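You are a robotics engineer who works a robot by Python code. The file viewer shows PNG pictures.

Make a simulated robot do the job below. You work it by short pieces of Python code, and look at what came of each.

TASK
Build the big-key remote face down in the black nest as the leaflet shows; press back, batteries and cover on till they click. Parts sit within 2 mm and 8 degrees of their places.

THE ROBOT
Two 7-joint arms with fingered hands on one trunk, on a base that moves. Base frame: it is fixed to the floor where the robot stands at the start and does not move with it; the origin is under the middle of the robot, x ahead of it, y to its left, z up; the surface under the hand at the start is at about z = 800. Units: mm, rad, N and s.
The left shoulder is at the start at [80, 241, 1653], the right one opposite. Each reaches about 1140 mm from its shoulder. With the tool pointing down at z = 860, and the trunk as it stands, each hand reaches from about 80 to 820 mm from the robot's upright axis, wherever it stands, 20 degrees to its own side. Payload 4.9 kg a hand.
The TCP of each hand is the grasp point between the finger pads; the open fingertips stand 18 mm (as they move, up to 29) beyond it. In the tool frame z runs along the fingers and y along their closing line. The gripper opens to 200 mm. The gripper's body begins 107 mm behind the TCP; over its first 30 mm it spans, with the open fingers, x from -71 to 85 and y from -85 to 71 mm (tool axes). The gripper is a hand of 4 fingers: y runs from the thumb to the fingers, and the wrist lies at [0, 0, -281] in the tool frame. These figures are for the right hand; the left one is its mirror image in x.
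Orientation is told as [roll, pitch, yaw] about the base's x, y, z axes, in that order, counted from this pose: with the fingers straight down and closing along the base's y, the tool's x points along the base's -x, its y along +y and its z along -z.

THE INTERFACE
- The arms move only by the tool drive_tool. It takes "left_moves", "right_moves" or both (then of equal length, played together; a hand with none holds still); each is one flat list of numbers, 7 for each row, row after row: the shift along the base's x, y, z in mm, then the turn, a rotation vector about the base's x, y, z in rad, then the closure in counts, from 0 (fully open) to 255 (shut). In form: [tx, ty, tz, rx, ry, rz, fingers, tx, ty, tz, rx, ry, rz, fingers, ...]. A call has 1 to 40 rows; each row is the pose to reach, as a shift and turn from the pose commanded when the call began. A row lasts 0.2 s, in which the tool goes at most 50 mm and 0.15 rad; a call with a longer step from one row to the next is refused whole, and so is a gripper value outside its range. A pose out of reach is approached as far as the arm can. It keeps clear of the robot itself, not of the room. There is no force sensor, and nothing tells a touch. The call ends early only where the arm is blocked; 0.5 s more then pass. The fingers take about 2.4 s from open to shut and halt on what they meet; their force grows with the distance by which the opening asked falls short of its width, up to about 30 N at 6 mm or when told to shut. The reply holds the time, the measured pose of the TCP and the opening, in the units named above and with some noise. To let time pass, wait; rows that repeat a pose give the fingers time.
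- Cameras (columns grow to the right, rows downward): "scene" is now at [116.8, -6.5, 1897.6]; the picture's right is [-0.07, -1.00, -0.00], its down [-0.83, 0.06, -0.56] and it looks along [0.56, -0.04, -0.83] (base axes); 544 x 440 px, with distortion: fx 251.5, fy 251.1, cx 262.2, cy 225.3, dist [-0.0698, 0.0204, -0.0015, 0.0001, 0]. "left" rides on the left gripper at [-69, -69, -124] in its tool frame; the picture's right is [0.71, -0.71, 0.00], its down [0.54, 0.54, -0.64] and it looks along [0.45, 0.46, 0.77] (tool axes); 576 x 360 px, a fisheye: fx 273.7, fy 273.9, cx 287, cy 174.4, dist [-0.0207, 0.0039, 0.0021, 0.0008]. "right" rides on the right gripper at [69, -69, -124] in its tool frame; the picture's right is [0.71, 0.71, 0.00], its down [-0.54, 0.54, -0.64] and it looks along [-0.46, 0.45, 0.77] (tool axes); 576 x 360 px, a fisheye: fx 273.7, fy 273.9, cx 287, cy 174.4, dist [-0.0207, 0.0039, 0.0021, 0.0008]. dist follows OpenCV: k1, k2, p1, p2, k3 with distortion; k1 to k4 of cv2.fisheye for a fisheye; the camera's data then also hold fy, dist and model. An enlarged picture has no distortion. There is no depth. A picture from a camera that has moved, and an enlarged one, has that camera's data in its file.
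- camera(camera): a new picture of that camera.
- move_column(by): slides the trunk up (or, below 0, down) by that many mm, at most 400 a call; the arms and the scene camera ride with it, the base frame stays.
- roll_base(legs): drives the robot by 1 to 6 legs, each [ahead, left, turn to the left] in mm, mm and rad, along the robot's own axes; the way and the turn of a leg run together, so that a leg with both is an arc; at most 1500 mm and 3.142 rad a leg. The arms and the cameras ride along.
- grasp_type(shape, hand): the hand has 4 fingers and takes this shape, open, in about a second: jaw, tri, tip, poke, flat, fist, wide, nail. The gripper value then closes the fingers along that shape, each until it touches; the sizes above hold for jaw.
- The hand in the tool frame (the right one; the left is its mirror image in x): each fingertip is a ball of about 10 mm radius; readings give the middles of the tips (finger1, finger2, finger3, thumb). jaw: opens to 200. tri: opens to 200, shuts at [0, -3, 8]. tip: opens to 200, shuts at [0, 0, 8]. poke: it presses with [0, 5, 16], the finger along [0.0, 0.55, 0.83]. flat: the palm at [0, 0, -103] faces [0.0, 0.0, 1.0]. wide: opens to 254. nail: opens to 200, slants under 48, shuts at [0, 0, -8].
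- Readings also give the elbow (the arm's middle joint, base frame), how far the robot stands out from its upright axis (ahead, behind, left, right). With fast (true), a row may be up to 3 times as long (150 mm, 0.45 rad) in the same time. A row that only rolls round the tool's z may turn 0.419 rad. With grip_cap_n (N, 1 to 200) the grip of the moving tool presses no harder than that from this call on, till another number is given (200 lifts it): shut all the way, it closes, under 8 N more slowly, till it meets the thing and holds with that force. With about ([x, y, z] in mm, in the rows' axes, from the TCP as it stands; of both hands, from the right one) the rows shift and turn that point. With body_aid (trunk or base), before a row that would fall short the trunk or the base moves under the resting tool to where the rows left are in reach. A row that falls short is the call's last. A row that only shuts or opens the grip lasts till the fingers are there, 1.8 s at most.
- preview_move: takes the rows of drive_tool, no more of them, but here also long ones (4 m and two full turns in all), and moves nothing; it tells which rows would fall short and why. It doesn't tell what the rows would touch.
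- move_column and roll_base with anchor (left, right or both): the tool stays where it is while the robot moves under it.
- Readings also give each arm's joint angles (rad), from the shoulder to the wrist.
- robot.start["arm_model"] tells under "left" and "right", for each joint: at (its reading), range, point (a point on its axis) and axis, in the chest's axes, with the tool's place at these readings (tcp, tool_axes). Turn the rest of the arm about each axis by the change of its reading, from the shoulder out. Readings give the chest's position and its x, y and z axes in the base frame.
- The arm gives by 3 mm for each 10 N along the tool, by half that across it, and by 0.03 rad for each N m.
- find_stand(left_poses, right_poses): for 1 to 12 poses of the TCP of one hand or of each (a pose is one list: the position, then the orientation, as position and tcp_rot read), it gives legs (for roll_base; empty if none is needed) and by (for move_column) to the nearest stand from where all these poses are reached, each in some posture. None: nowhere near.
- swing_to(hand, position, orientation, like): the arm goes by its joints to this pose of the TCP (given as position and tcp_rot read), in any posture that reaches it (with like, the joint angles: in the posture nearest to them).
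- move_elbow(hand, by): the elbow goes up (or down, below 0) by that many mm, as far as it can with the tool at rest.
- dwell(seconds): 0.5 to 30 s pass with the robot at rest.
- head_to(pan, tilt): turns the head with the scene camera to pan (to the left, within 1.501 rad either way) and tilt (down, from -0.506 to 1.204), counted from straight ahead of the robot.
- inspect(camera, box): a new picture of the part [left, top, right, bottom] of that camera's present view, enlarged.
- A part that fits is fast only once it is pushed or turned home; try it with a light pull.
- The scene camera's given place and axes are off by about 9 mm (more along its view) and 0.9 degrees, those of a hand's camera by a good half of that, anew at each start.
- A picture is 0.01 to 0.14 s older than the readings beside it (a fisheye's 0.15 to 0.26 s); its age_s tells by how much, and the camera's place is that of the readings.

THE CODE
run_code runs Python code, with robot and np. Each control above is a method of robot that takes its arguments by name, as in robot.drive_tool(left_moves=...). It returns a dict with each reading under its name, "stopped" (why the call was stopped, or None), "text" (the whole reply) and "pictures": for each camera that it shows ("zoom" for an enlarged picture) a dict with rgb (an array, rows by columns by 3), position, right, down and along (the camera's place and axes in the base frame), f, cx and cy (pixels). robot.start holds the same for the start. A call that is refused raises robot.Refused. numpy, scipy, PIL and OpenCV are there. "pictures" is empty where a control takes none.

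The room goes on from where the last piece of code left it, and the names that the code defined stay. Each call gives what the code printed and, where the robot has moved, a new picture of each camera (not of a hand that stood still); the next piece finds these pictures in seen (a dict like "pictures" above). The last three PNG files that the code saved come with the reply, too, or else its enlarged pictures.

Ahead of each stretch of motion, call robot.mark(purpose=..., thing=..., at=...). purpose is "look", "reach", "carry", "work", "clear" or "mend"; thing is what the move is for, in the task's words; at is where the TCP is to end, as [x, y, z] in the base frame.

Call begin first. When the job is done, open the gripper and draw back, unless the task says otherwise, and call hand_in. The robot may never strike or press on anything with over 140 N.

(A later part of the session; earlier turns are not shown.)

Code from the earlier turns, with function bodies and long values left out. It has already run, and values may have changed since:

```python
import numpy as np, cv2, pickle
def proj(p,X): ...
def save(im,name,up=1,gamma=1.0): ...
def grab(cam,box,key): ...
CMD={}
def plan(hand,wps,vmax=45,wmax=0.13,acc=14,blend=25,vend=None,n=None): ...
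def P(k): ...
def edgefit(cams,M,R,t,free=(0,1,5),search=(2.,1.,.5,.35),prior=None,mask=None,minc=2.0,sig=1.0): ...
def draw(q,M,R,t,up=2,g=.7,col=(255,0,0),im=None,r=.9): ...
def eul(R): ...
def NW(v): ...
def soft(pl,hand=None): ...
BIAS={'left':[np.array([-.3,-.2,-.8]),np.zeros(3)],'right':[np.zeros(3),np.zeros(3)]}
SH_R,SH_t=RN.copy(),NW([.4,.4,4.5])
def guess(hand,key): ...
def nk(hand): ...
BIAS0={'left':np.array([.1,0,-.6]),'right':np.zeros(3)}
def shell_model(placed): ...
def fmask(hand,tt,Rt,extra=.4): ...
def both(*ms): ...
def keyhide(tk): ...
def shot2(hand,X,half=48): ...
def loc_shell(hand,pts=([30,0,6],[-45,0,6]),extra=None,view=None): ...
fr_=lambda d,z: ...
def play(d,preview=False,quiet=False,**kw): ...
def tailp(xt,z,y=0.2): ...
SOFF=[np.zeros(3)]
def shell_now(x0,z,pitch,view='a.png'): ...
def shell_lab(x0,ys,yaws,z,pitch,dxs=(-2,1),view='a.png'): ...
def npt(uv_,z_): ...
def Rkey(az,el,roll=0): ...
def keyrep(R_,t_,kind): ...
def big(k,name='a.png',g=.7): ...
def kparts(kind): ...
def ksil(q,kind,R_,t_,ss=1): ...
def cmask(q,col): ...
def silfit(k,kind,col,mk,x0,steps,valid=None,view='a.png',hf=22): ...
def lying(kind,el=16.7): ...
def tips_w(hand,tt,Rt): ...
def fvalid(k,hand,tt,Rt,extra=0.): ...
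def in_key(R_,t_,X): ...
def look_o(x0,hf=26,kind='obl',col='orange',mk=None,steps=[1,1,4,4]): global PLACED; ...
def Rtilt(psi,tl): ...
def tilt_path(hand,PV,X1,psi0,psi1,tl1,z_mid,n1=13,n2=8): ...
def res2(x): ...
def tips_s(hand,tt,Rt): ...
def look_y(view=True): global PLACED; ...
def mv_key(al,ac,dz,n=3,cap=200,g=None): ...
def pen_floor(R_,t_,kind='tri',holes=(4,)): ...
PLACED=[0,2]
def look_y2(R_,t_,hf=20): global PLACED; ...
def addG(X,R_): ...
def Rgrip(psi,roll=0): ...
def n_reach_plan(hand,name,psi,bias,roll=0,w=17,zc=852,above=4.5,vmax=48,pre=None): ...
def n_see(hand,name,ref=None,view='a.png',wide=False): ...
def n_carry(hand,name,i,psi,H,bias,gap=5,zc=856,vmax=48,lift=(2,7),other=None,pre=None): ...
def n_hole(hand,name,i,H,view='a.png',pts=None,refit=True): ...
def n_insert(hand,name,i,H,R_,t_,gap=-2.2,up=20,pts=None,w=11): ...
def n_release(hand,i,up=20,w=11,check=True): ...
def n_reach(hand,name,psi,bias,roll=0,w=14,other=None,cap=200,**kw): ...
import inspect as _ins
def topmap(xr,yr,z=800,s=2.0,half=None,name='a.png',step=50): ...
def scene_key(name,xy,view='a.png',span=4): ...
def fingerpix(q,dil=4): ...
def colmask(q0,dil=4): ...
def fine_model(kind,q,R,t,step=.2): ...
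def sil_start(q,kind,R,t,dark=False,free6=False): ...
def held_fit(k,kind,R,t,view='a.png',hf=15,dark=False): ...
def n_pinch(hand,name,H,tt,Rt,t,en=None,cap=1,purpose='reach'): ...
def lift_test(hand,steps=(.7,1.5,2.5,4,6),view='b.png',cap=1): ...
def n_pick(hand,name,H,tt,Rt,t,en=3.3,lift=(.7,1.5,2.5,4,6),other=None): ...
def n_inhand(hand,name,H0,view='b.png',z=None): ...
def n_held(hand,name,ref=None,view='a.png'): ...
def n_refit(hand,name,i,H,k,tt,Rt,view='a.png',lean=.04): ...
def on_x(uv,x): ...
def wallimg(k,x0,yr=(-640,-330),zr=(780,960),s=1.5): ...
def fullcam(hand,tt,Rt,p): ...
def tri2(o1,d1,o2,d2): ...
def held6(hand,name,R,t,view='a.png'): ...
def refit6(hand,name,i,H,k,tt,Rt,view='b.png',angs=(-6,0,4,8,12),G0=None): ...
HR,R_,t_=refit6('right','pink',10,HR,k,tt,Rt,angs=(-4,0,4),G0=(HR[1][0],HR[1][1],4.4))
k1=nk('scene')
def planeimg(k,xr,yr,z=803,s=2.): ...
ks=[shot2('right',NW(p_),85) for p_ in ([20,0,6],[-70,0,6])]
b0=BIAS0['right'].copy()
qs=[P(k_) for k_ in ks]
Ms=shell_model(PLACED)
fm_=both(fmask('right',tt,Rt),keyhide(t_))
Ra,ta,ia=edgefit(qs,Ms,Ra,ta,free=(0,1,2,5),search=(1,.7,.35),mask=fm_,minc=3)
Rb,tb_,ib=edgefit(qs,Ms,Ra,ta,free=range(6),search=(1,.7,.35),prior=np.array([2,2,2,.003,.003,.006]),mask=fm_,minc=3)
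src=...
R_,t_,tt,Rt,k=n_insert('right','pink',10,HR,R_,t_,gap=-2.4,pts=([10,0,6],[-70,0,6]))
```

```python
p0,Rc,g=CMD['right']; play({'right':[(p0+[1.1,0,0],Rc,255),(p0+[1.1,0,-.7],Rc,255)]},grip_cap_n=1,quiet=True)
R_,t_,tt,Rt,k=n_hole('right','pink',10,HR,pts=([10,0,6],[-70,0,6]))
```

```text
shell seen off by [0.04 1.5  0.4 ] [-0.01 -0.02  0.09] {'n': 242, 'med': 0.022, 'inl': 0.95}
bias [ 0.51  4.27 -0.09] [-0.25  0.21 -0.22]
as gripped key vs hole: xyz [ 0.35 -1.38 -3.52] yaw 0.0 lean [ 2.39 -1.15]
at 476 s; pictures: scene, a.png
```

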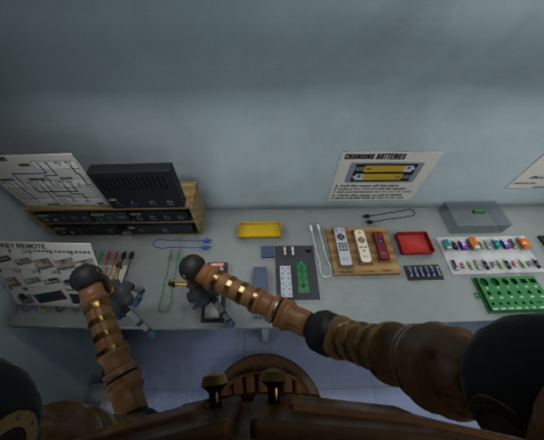

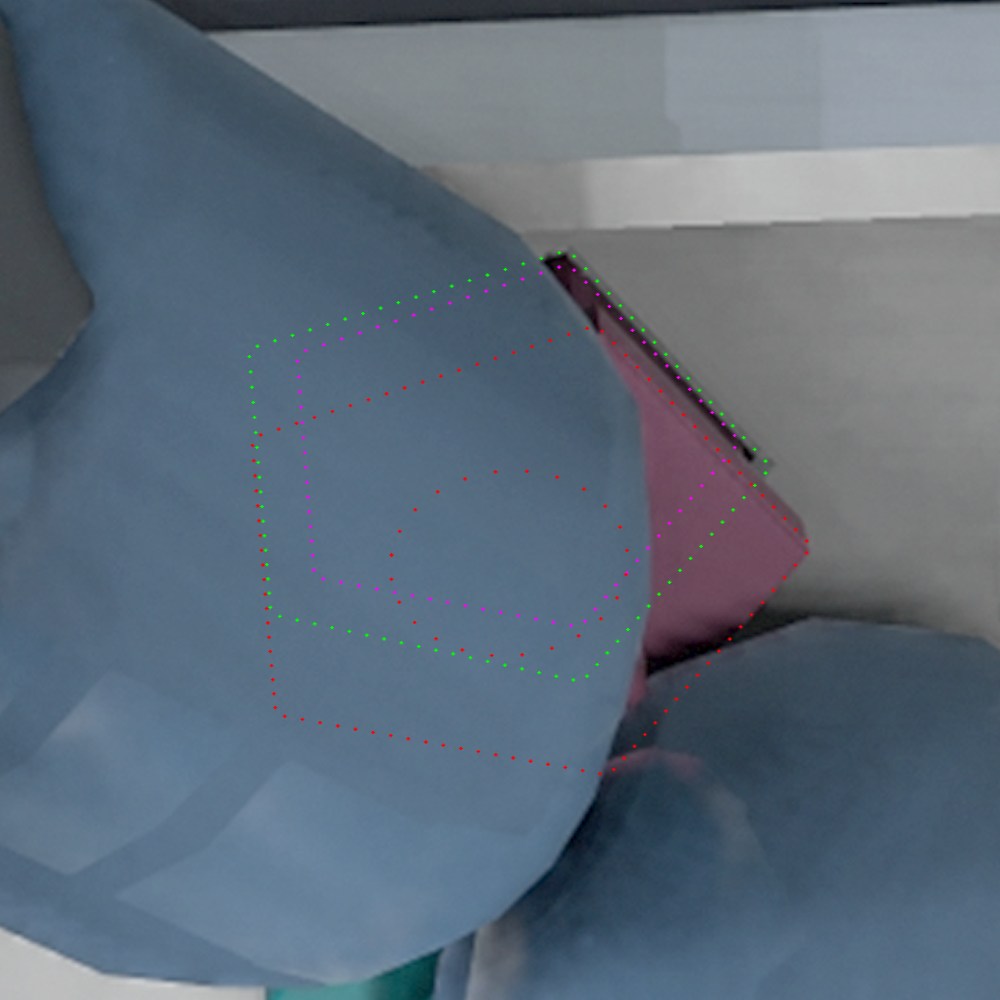

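```python
n_release('right',10)
p0,Rc,g=CMD['left']; plL=soft(plan('left',[(p0+[-25,-50,0],None,g)],vmax=20,acc=10),'left')
n_reach('right','purple',-101,(-1.0,5.3,-0.6),w=14,zc=864,above=7,other={'left':plL})
HR,tR,ttR,RtR=n_see('right','purple','mat',view='a.png',wide=True)
```

```text
shell seen off by [-0.38 -0.15  0.82] [-0.   -0.08  0.16] {'n': 325, 'med': 0.031, 'inl': 0.93}
bias [ 1.35  4.73 -1.95] [-0.32  0.25 -0.32]
pink {'n': 162, 'med': 0.013, 'inl': 1.0} key vs hole: xyz [ 0.37 -0.39 -5.  ] yaw -0.2 lean [0. 0.]
pink {'n': 162, 'med': 0.014, 'inl': 0.99} key vs hole: xyz [ 0.38 -0.39 -5.  ] yaw -0.0 lean [0. 0.]
right t 481.3 pos [774.1 -37.9 820.1] err [-1.07  2.76 -1.15] rpy [   0.      0.   -101.07] rerr [ 0.    0.   -0.07] w 14.7 q [0.012, -0.255, -0.435, 1.857, -0.108, -1.621, 0.599] chestz 1562.6
  tips [[145.4, 0.1, -13.3], [0.1, 16.9, -8.8], [-146.8, 0.4, -12.7], [-0.1, -16.5, -7.9]]
left t 481.3 pos [765.  436.3 876.8] err [ 0.  -3.7 -3.2] rpy [ 0.34  0.11 46.52] rerr [0.15 0.33 0.05] w 16.6 q [-0.087, -0.288, 0.487, 2.012, 0.131, -1.754, 2.025] chestz 1562.6
  tips [[-144.2, 0.0, -10.8], [0.1, 18.4, -8.2], [145.8, -0.1, -12.3], [0.3, -17.6, -8.0]]
12 rows
mat seen off by [0.53 0.67 0.55] [ 0.01 -0.01  0.1 ] {'n': 75, 'med': 0.033, 'inl': 0.95}
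bias [-1.53  5.16 -1.29] [-0.07 -0.02 -0.15]
purple was [775.58 -35.95 799.45] 135.2 now [775.66 -36.5  799.45] 135.3 {'n': 76, 'med': 0.037, 'inl': 0.93, 'score': 4.72} in tool [-0.57  2.17 20.51] | by size [-0.68  2.32 20.79]
G in key frame [-0.6  0.4 16.5]
at 481 s; pictures: scene, right, left, c.png, a.png
```

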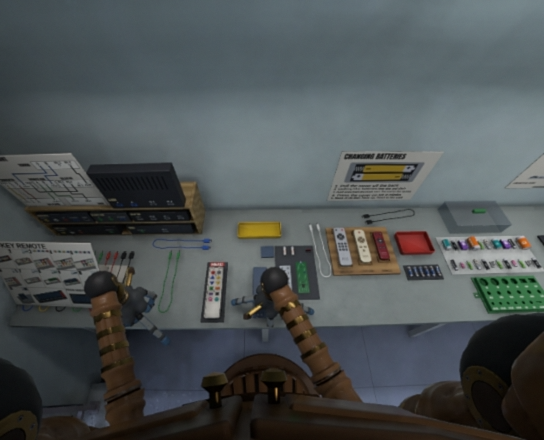

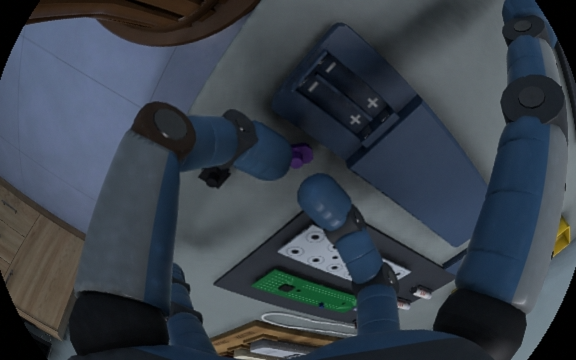

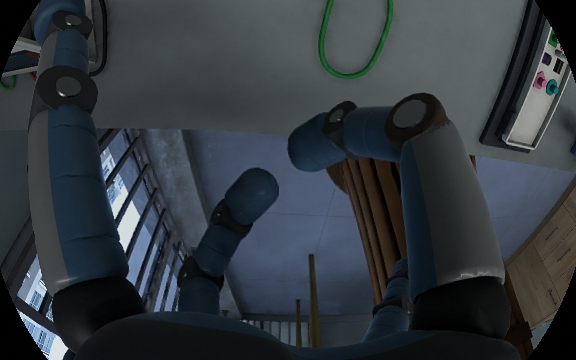

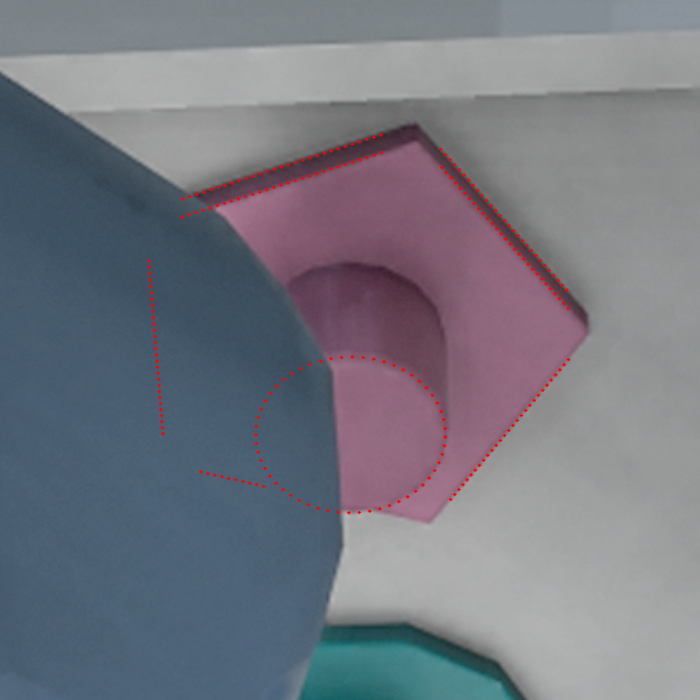

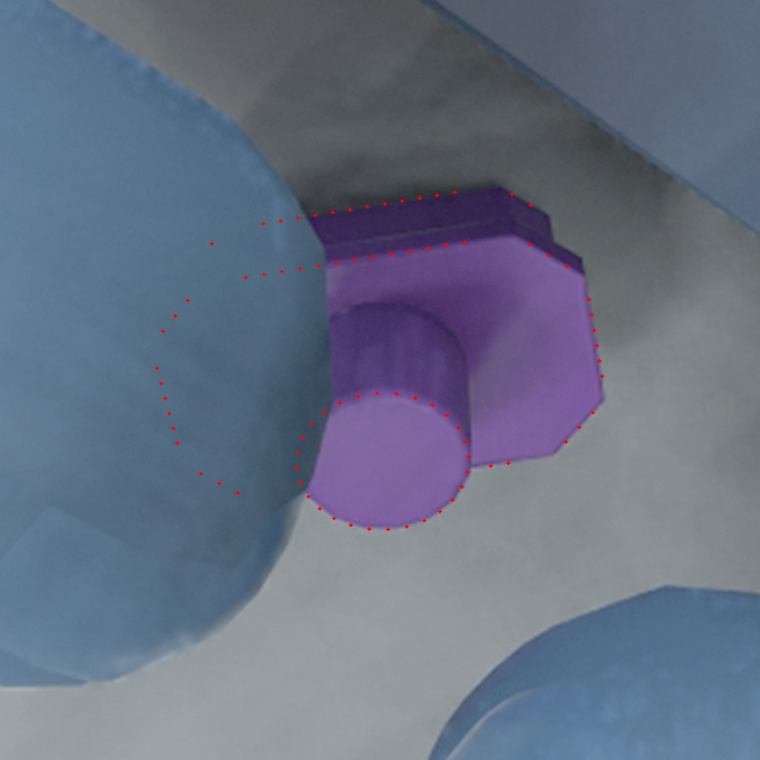

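```python
grab('right',[265,15,435,185],kb1:=nk('right')); grab('right',[330,80,530,280],kb2:=nk('right')); grab('right',[230,200,440,340],kb3:=nk('right')); BAYV=[kb1,kb2,kb3]
HR=n_pick('right','purple',HR,ttR,RtR,tR,en=3.1); big(kb1,'c.png')
```

```text
centring by [ 0.61 -0.41 -6.41]
right t 483.4 pos [776.3 -39.4 813.9] err [ 0.53  1.68 -0.94] rpy [   0.      0.   -101.07] rerr [ 0.    0.   -0.07] w 0.0 q [0.014, -0.253, -0.431, 1.841, -0.106, -1.607, 0.597] chestz 1562.6
  tips [[141.3, 0.1, -9.6], [0.0, 9.4, -7.2], [-142.0, -0.1, -9.4], [0.0, -9.9, -7.6]]
silhouette [-0.86  0.09 -0.24] cost 0.7
edges [ 0.17 -0.01  0.  ] 0.1 {'n': 128, 'med': 0.023, 'inl': 0.99}
purple in tool [-0.05  1.1  14.6 ] yaw 135.1 z 799.0
right t 484.8 pos [775.6 -40.  820.3] err [-0.17  1.08 -0.54] rpy [   0.      0.   -100.96] rerr [0.   0.   0.04] w 0.0 q [0.014, -0.255, -0.431, 1.859, -0.106, -1.621, 0.593] chestz 1562.7
  tips [[140.9, -1.0, -9.7], [0.0, 9.4, -7.2], [-141.5, -0.3, -9.8], [0.0, -9.9, -7.6]]
silhouette [-0.07  0.   -0.54] cost 0.6
edges [ 0.19 -0.06  0.  ] 0.6 {'n': 148, 'med': 0.049, 'inl': 0.99}
purple lifted, in tool [-0.08  1.23 14.6 ] turned [-0.   0.  -0.1]
at 485 s; pictures: scene, right, a.png, b.png, c.png
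```

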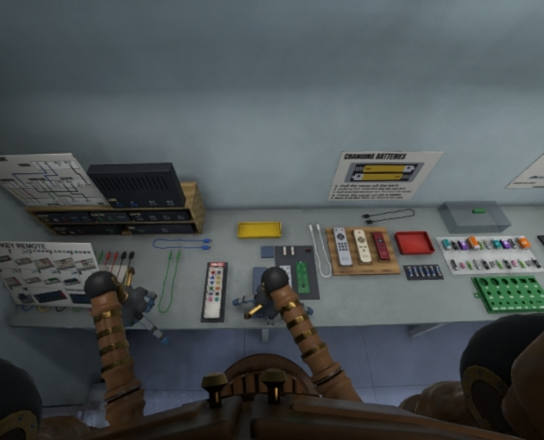

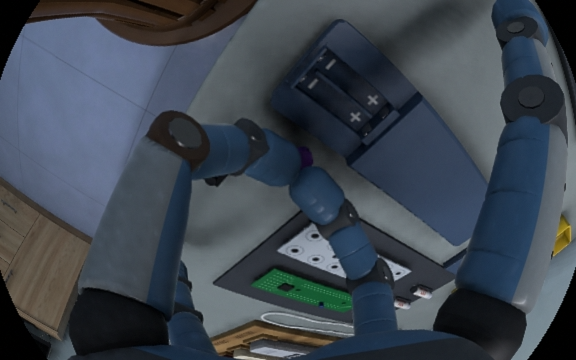

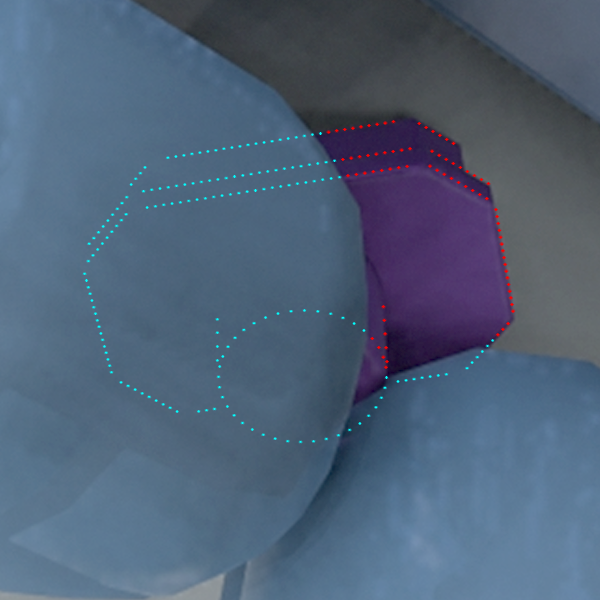

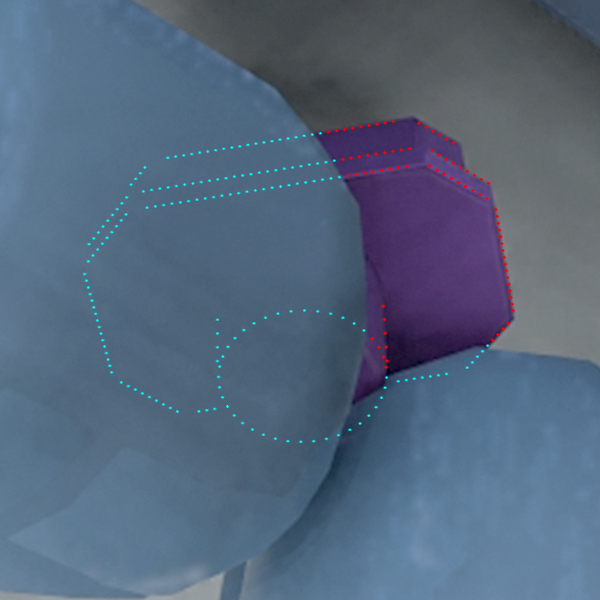

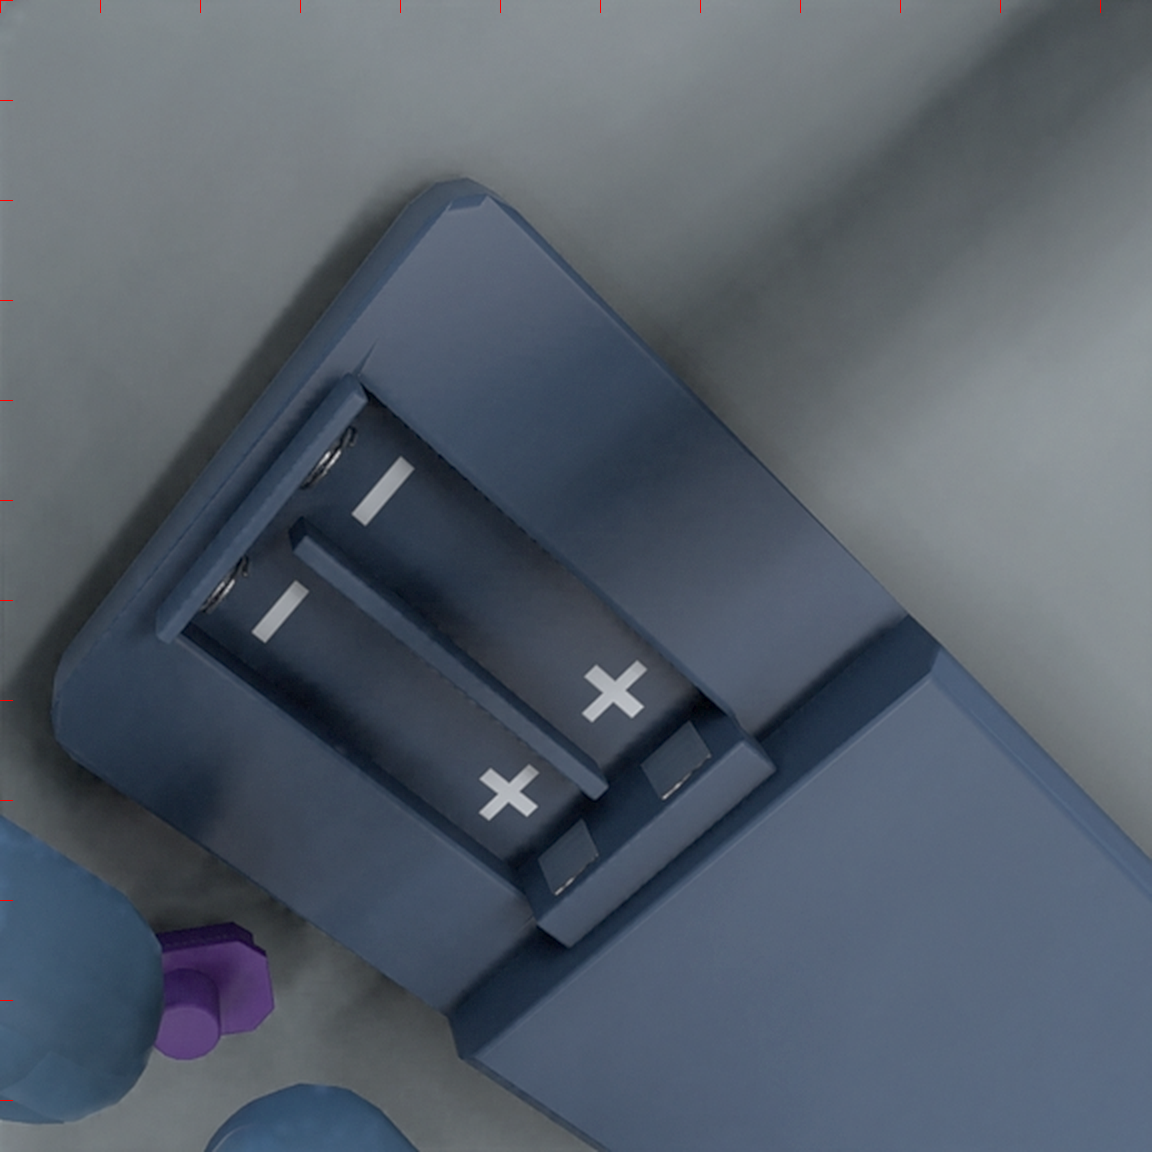

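```python
n_carry('right','purple',8,-56,HR,(-1,4,-.3),zc=858,lift=(5,14),gap=6)
R_,t_,tt,Rt,k=n_hole('right','purple',8,HR,pts=([10,0,6],[-70,0,6]))
HR,R_,t_=refit6('right','purple',8,HR,k,tt,Rt,angs=(-3,0,3),G0=(HR[1][0],HR[1][1],4.4))
```

```text
to [851.09 198.62 836.84] [  0.     0.   -59.53]
right t 487.7 pos [850.4 200.  835.2] err [-0.69  1.38 -1.64] rpy [  0.17  -0.17 -59.53] rerr [-0.06 -0.24 -0.  ] w 0.1 q [-0.286, 0.319, -0.752, 1.36, 0.213, -1.593, 0.489] chestz 1564.5
  tips [[140.9, -1.0, -9.7], [0.0, 9.4, -7.2], [-141.5, -0.3, -9.8], [0.0, -9.9, -7.6]]
13 rows
shell seen off by [-0.49  0.63 -0.94] [-0.   -0.1   0.12] {'n': 220, 'med': 0.024, 'inl': 0.99}
bias [-0.68  3.71  0.24] [-0.13 -0.11 -0.13]
as gripped key vs hole: xyz [ 0.36 -0.31  6.54] yaw -0.1 lean [-0.07  0.16]
{'n': 287, 'med': 0.024, 'inl': 1.0} G [-0.13  1.32  4.41] key vs hole: xyz [ 0.05 -0.03  6.54] yaw 0.9 lean [ 2.23 -1.37]
{'n': 287, 'med': 0.024, 'inl': 1.0} G [-0.13  1.36  4.41] key vs hole: xyz [ 0.04 -0.05  6.54] yaw 0.9 lean [ 2.49 -1.14]
{'n': 287, 'med': 0.024, 'inl': 1.0} G [-0.13  1.36  4.41] key vs hole: xyz [ 0.04 -0.05  6.54] yaw 0.8 lean [ 2.49 -1.16]
{'n': 287, 'med': 0.024, 'inl': 1.0} G [-0.12  1.34  4.4 ] key vs hole: xyz [ 0.03 -0.04  6.55] yaw 0.8 lean [ 2.41 -1.22]
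{'n': 287, 'med': 0.025, 'inl': 1.0} G [-0.13  1.36  4.4 ] key vs hole: xyz [ 0.03 -0.05  6.55] yaw 0.9 lean [ 2.52 -1.12]
{'n': 287, 'med': 0.024, 'inl': 1.0} G [-0.12  1.34  4.37] key vs hole: xyz [ 0.02 -0.04  6.57] yaw 0.9 lean [ 2.48 -1.2 ]
at 488 s; pictures: scene, right, a.png, b.png
```

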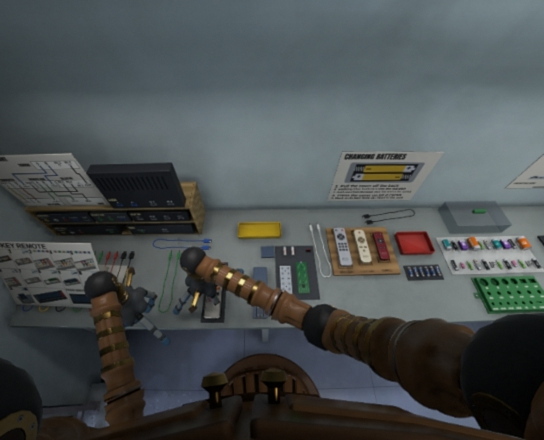

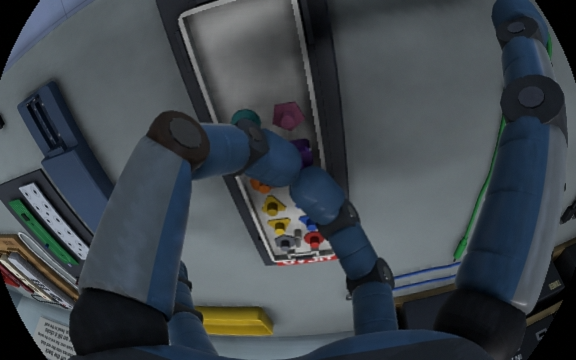

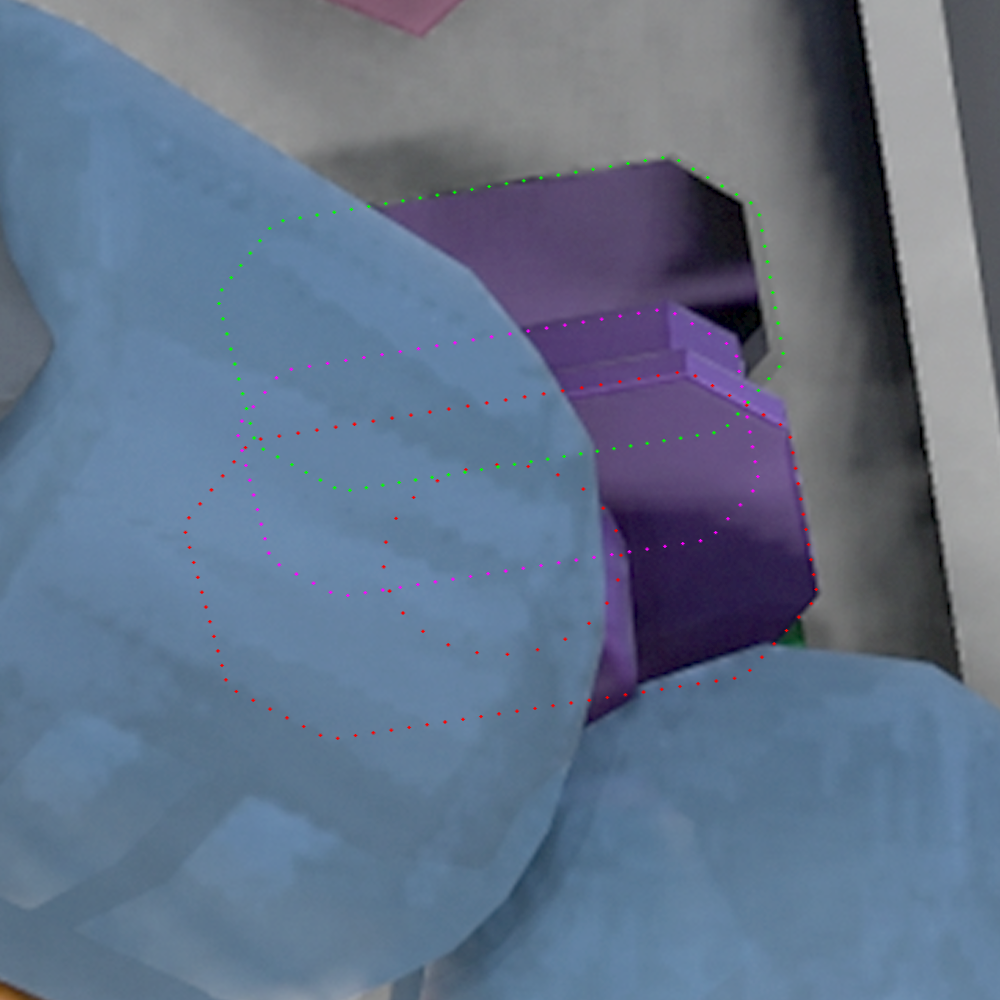

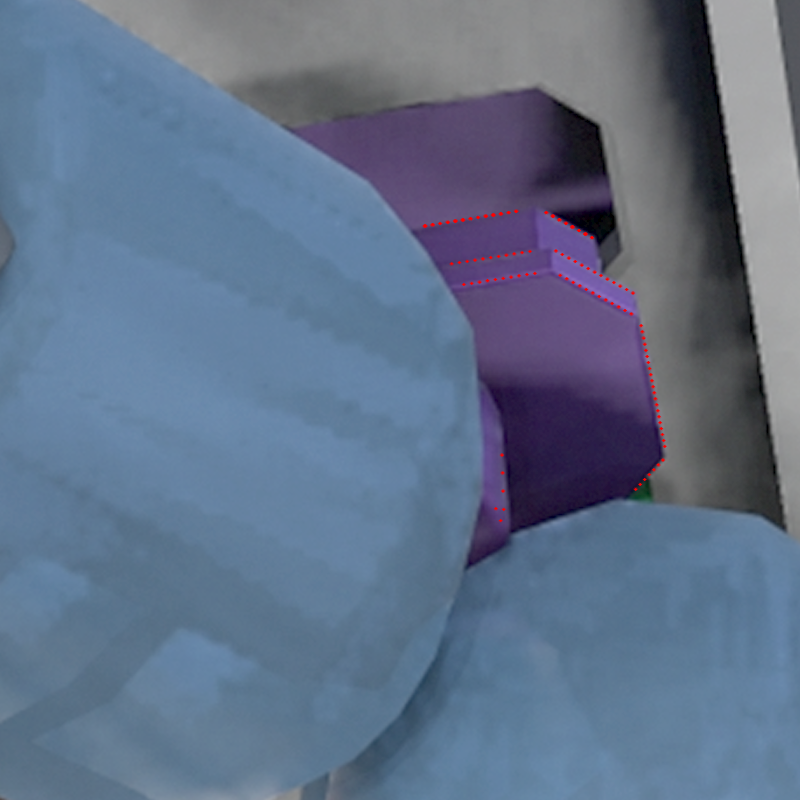

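```python
R_,t_,tt,Rt,k=n_insert('right','purple',8,HR,R_,t_,gap=-2.4,pts=([10,0,6],[-70,0,6]))
```

```text
shell seen off by [ 0.47  0.43 -0.8 ] [ 0.   -0.03  0.1 ] {'n': 195, 'med': 0.022, 'inl': 0.99}
bias [-1.43  3.93  1.1 ] [-0.18 -0.1  -0.3 ]
as gripped key vs hole: xyz [-0.76  0.16  1.86] yaw -0.2 lean [ 2.21 -1.36]
shell seen off by [-0.41  1.    0.47] [0.   0.01 0.08] {'n': 187, 'med': 0.023, 'inl': 0.98}
bias [-1.16  3.92 -0.51] [-0.17 -0.1  -0.27]
as gripped key vs hole: xyz [ 0.27  0.01 -4.  ] yaw -0.1 lean [ 2.22 -1.36]
at 490 s; pictures: scene, right, a.png, b.png
```

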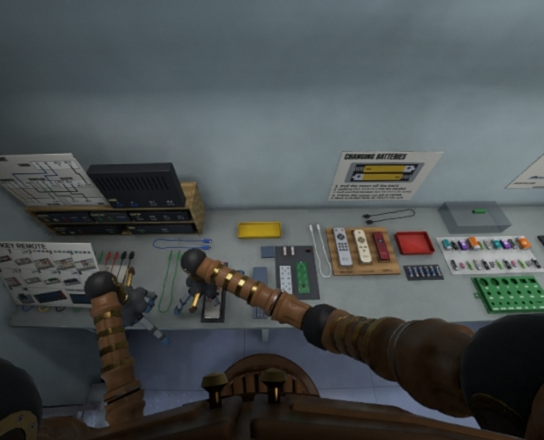

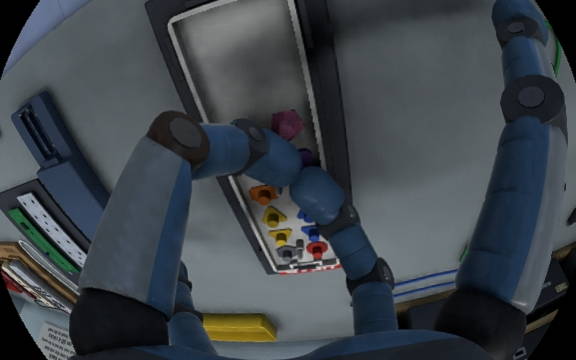

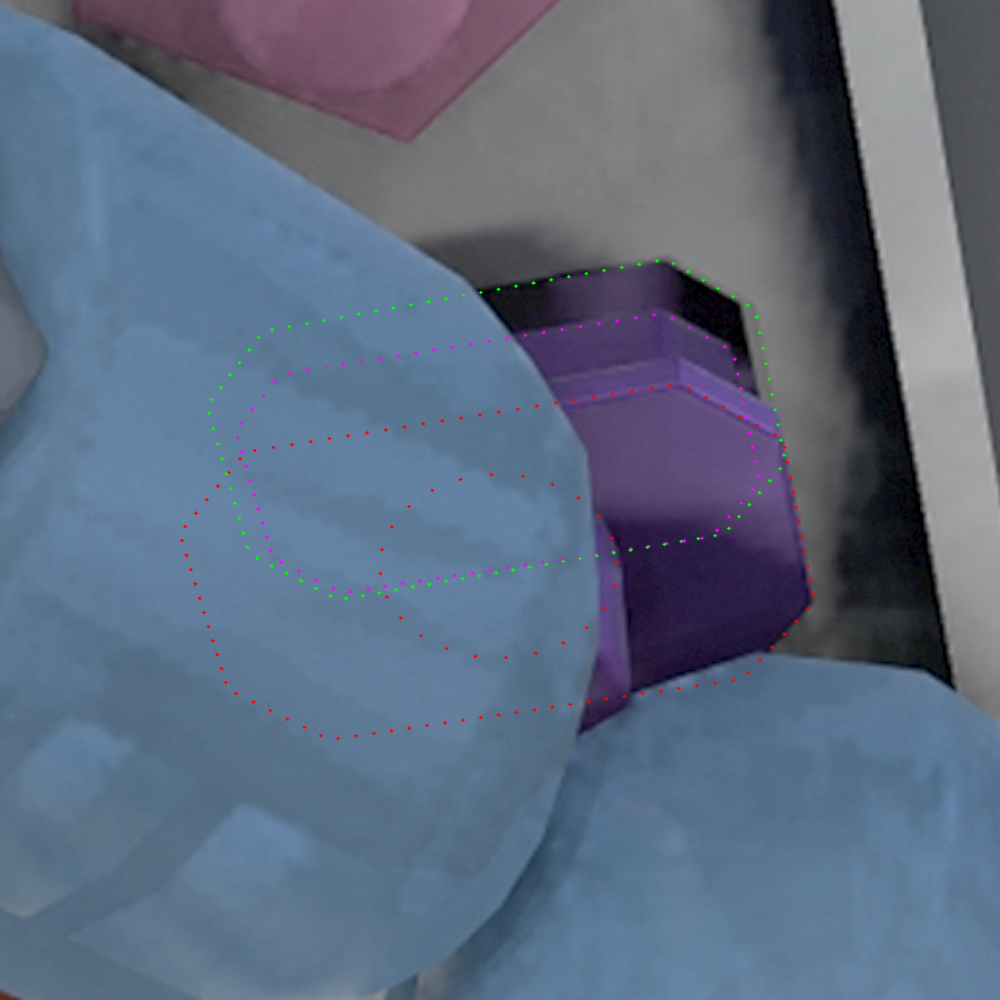

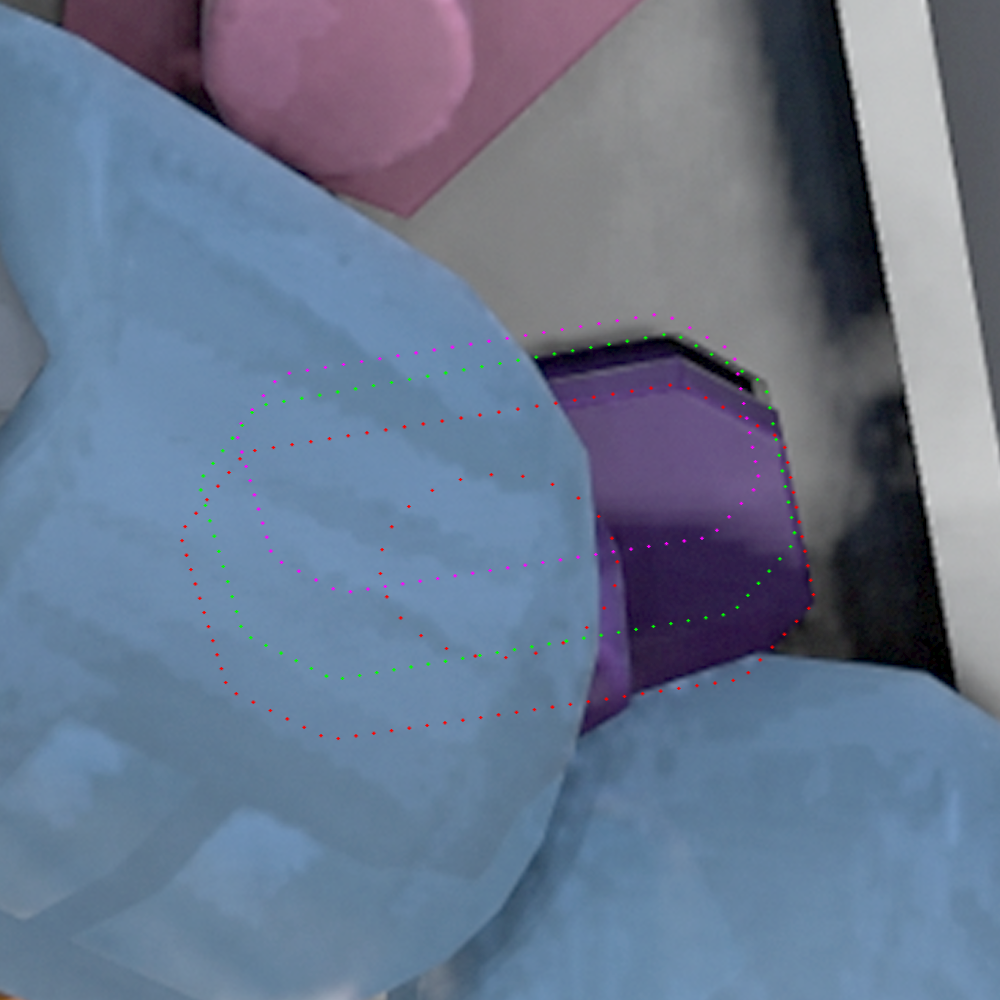

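```python
n_release('right',8)
n_reach('right','black',-109,(-1.3,5.2,-1.0),w=14,zc=864,above=7)
HR,tR,ttR,RtR=n_see('right','black','mat',view='a.png',wide=True)
```

```text
shell seen off by [-0.6   0.86  0.69] [-0.   -0.01  0.12] {'n': 214, 'med': 0.02, 'inl': 0.98}
bias [-0.64  3.72 -1.77] [-0.1  -0.15 -0.27]
purple {'n': 170, 'med': 0.027, 'inl': 0.99} key vs hole: xyz [-0.08 -0.34 -5.  ] yaw 0.6 lean [0. 0.]
purple {'n': 170, 'med': 0.025, 'inl': 0.99} key vs hole: xyz [-0.08 -0.34 -5.  ] yaw 0.6 lean [0. 0.]
right t 495.2 pos [739.6 -80.6 822.2] err [-0.86  2.37  0.55] rpy [   0.11   -0.17 -109.03] rerr [-0.2  -0.05 -0.03] w 14.4 q [0.068, -0.375, -0.374, 1.95, -0.136, -1.595, 0.609] chestz 1564.1
  tips [[142.7, -0.1, -11.1], [0.0, 16.6, -8.1], [-142.8, -0.2, -11.4], [-0.4, -16.8, -9.0]]
13 rows
mat seen off by [-0.05  0.93 -0.39] [-0.01 -0.05  0.02] {'n': 146, 'med': 0.038, 'inl': 0.99}
bias [-0.8   4.55  0.26] [-0.17 -0.02  0.  ]
black was [740.48 -78.55 799.45] 84.5 now [740.39 -79.26 799.45] 84.5 {'n': 87, 'med': 0.031, 'inl': 0.83, 'score': 4.62} in tool [-0.49  0.93 22.46] | by size [-0.43  0.86 22.33]
G in key frame [ 0.6  0.  18.5]
at 495 s; pictures: scene, right, c.png, a.png
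```

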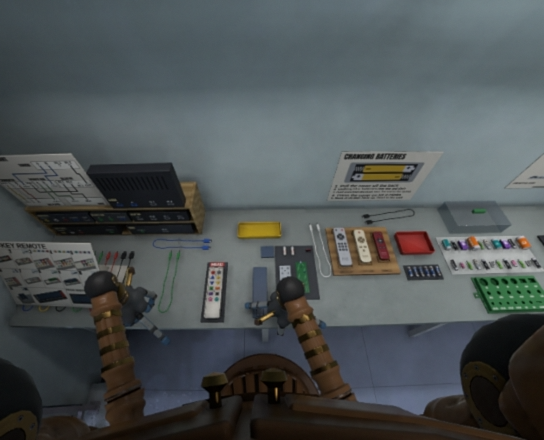

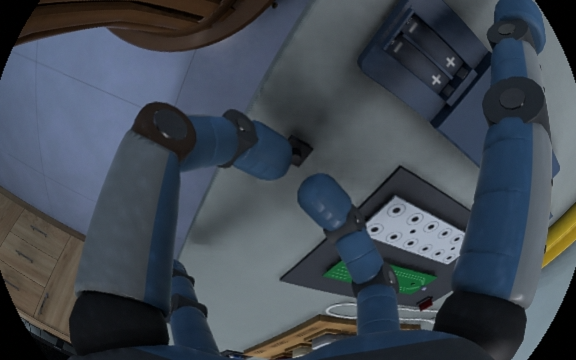

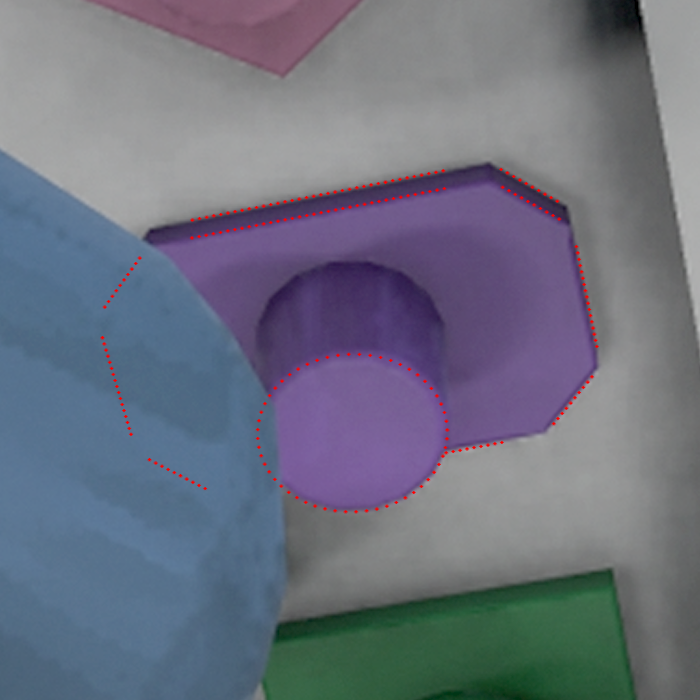

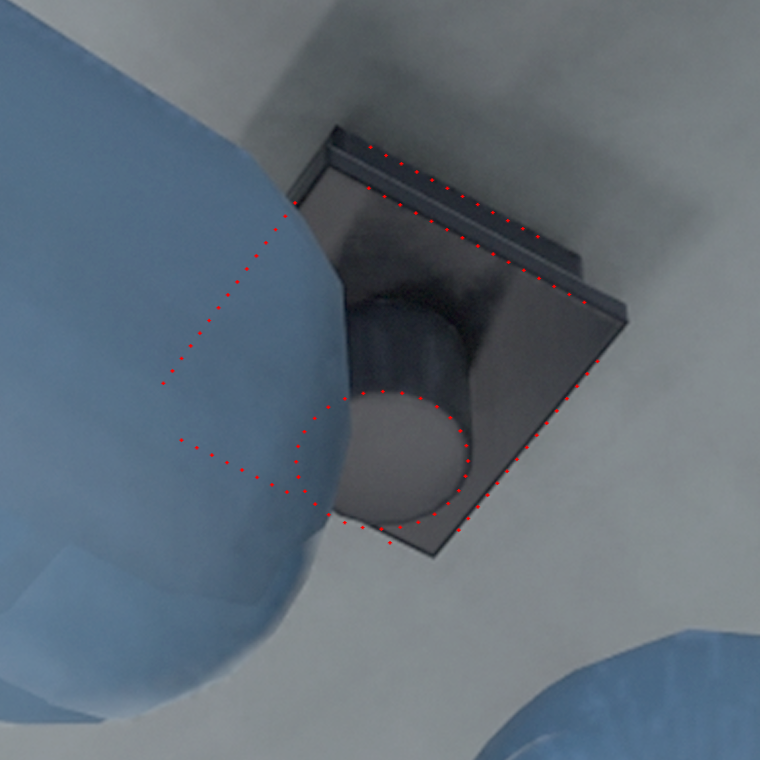

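```python
grab('right',[345,0,505,160],kb4:=nk('right')); grab('right',[310,165,480,335],kb5:=nk('right')); BAYV+=[kb4,kb5]
HR=n_pick('right','black',HR,ttR,RtR,tR,en=3.2); big(kb5,'c.png')
```

```text
centring by [-0.59 -0.05 -8.46]
right t 497.1 pos [741.5 -81.5 813.7] err [1.63 1.52 0.51] rpy [   0.11   -0.17 -109.03] rerr [-0.2  -0.05 -0.03] w 1.2 q [0.07, -0.375, -0.37, 1.929, -0.134, -1.576, 0.609] chestz 1564.1
  tips [[140.0, 0.0, -7.9], [0.0, 10.2, -7.9], [-142.8, -0.2, -11.4], [0.2, -9.6, -8.3]]
numpy/_core/fromnumeric.py:3860: RuntimeWarning: Mean of empty slice.
  return _methods._mean(a, axis=axis, dtype=dtype,
numpy/_core/_methods.py:136: RuntimeWarning: invalid value encountered in divide
  ret = um.true_divide(
silhouette [0. 0. 0.] cost nan
edges [0.01 0.08 0.  ] 0.7 {'n': 9, 'med': 0.165, 'inl': 0.33}
black in tool [ 0.08  1.78 14.6 ] yaw 85.3 z 799.1
right t 498.4 pos [739.2 -82.2 818.6] err [-0.67  0.82 -0.59] rpy [   0.11   -0.17 -109.03] rerr [-0.2  -0.05 -0.03] w 1.2 q [0.068, -0.377, -0.37, 1.943, -0.136, -1.587, 0.609] chestz 1564.1
  tips [[141.6, -0.2, -9.6], [0.0, 10.2, -7.9], [-144.3, 0.1, -11.5], [0.2, -9.6, -8.3]]
silhouette [0. 0. 0.] cost nan
<string>:58: RuntimeWarning: Mean of empty slice.
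edges [0. 0. 0.] 0.0 {'n': 0, 'med': nan, 'inl': nan}
black lifted, in tool [ 0.08  1.78 14.6 ] turned [-0.  0. -0.]
at 498 s; pictures: scene, right, a.png, b.png, c.png
```

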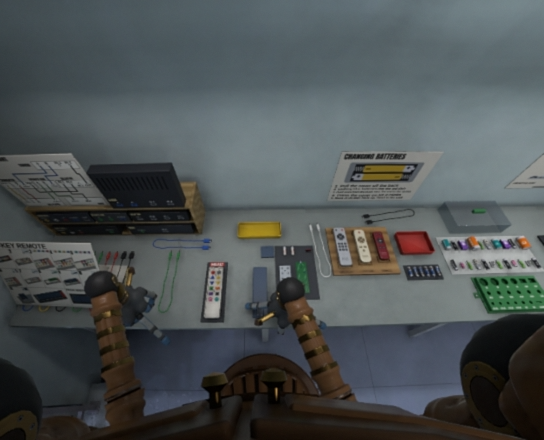

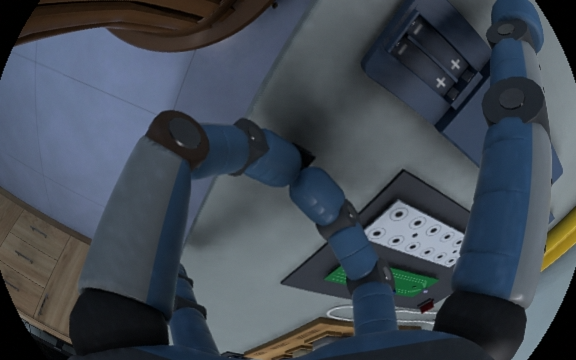

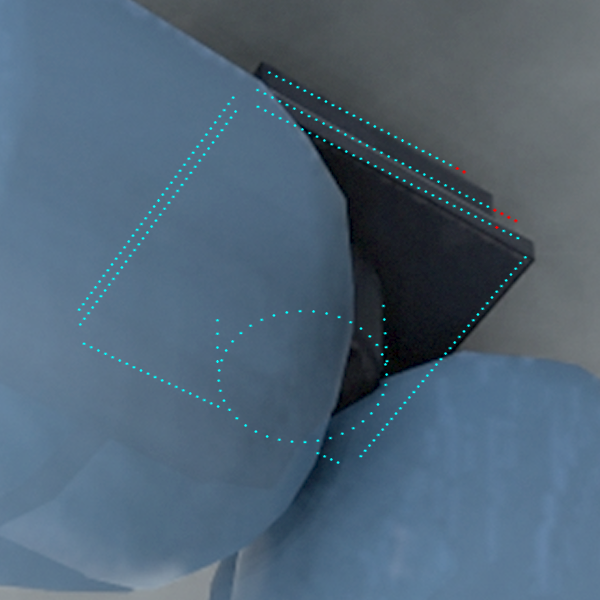

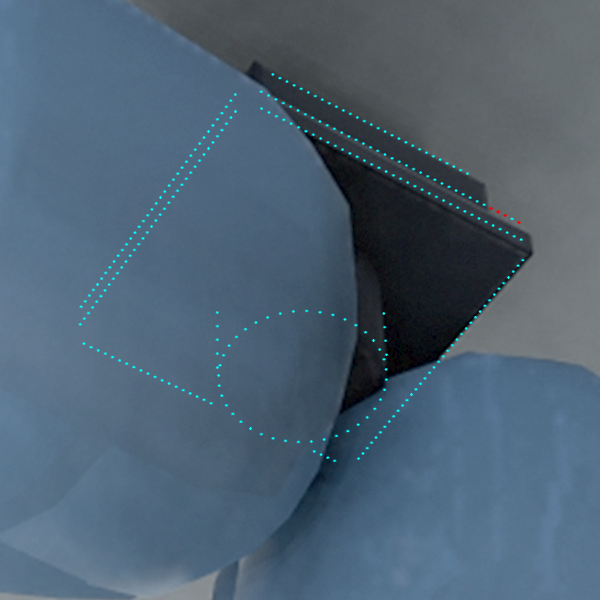

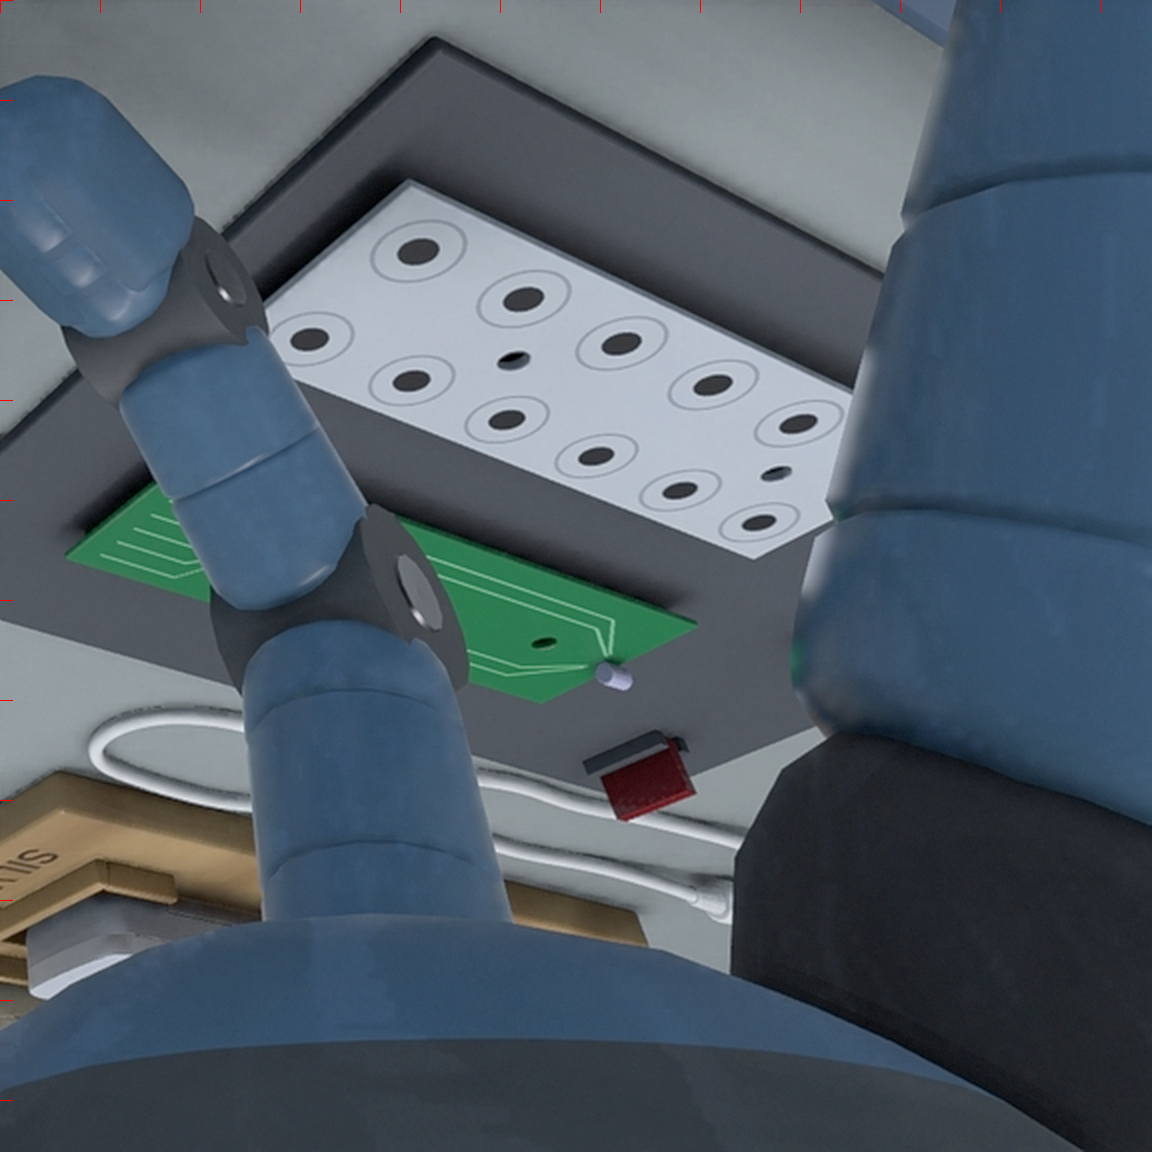

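```python
def fingerpix(q,dil=4):
    a=cv2.GaussianBlur(q['rgb'].astype(np.float32),(0,0),1.2); s_=a.sum(2)+1e-3; r_,g_,b_=[a[...,j]/s_ for j in range(3)]
    m=((r_>.14)&(r_<.285)&(g_>.285)&(g_<.365)&(b_>.385)&(b_<.54)&(b_-g_>.045)&(s_>DARKMIN[0])).astype(np.uint8)
    m=cv2.morphologyEx(m,cv2.MORPH_OPEN,np.ones((7,7),np.uint8)); m=cv2.morphologyEx(m,cv2.MORPH_CLOSE,np.ones((15,15),np.uint8))
    return cv2.dilate(m,cv2.getStructuringElement(cv2.MORPH_ELLIPSE,(2*dil+1,2*dil+1)))>0
DARKMIN=[95]
HR=n_inhand('right','black',HR,view='c.png')
n_carry('right','black',9,-104,HR,(0,5,-.3),zc=858,lift=(5,14),gap=6)
R_,t_,tt,Rt,k=n_hole('right','black',9,HR,pts=([10,0,6],[-70,0,6]))
HR,R_,t_=refit6('right','black',9,HR,k,tt,Rt,angs=(-3,0,3),G0=(HR[1][0],HR[1][1],4.4))
```

```text
silhouette [-0.23  0.01 -2.61] cost 10.8
edges [ 0.19 -0.06  0.  ] 0.8 {'n': 241, 'med': 0.031, 'inl': 0.99}
black lifted, in tool [ 0.01  1.76 14.6 ] turned [ 0.  -0.   1.8]
to [848.08 173.68 836.84] [   0.      0.   -105.74]
right t 501.4 pos [848.2 174.7 837. ] err [0.12 1.02 0.16] rpy [   0.17   -0.06 -106.05] rerr [-0.1  -0.15 -0.31] w 1.2 q [-0.213, 0.269, -0.771, 1.422, 0.183, -1.616, 1.255] chestz 1563.5
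  tips [[141.6, -0.2, -9.6], [0.0, 10.2, -7.9], [-144.3, 0.1, -11.5], [0.2, -9.6, -8.3]]
13 rows
shell seen off by [-0.48  0.86  0.1 ] [ 0.01 -0.32  0.17] {'n': 211, 'med': 0.017, 'inl': 1.0}
bias [ 1.02  4.62 -0.1 ] [-0.2   0.22 -0.42]
as gripped key vs hole: xyz [ 0.99 -0.39  6.19] yaw -0.4 lean [0.24 0.04]
{'n': 494, 'med': 0.028, 'inl': 0.99} G [0.08 1.84 4.39] key vs hole: xyz [0.67 0.01 6.22] yaw -1.2 lean [ 2.56 -1.74]
{'n': 493, 'med': 0.028, 'inl': 0.99} G [0.07 1.85 4.4 ] key vs hole: xyz [ 0.67 -0.    6.21] yaw -1.3 lean [ 2.58 -1.74]
{'n': 493, 'med': 0.029, 'inl': 0.99} G [0.09 1.85 4.38] key vs hole: xyz [0.66 0.01 6.23] yaw -1.3 lean [ 2.62 -1.74]
{'n': 493, 'med': 0.028, 'inl': 0.99} G [0.08 1.84 4.38] key vs hole: xyz [0.66 0.01 6.23] yaw -1.3 lean [ 2.6  -1.75]
{'n': 493, 'med': 0.029, 'inl': 0.99} G [0.08 1.84 4.37] key vs hole: xyz [0.66 0.01 6.24] yaw -1.3 lean [ 2.61 -1.75]
{'n': 491, 'med': 0.029, 'inl': 0.99} G [0.07 1.86 4.41] key vs hole: xyz [ 0.69 -0.01  6.2 ] yaw -1.2 lean [ 2.5  -1.72]
at 501 s; pictures: scene, right, c.png, a.png, b.png
```

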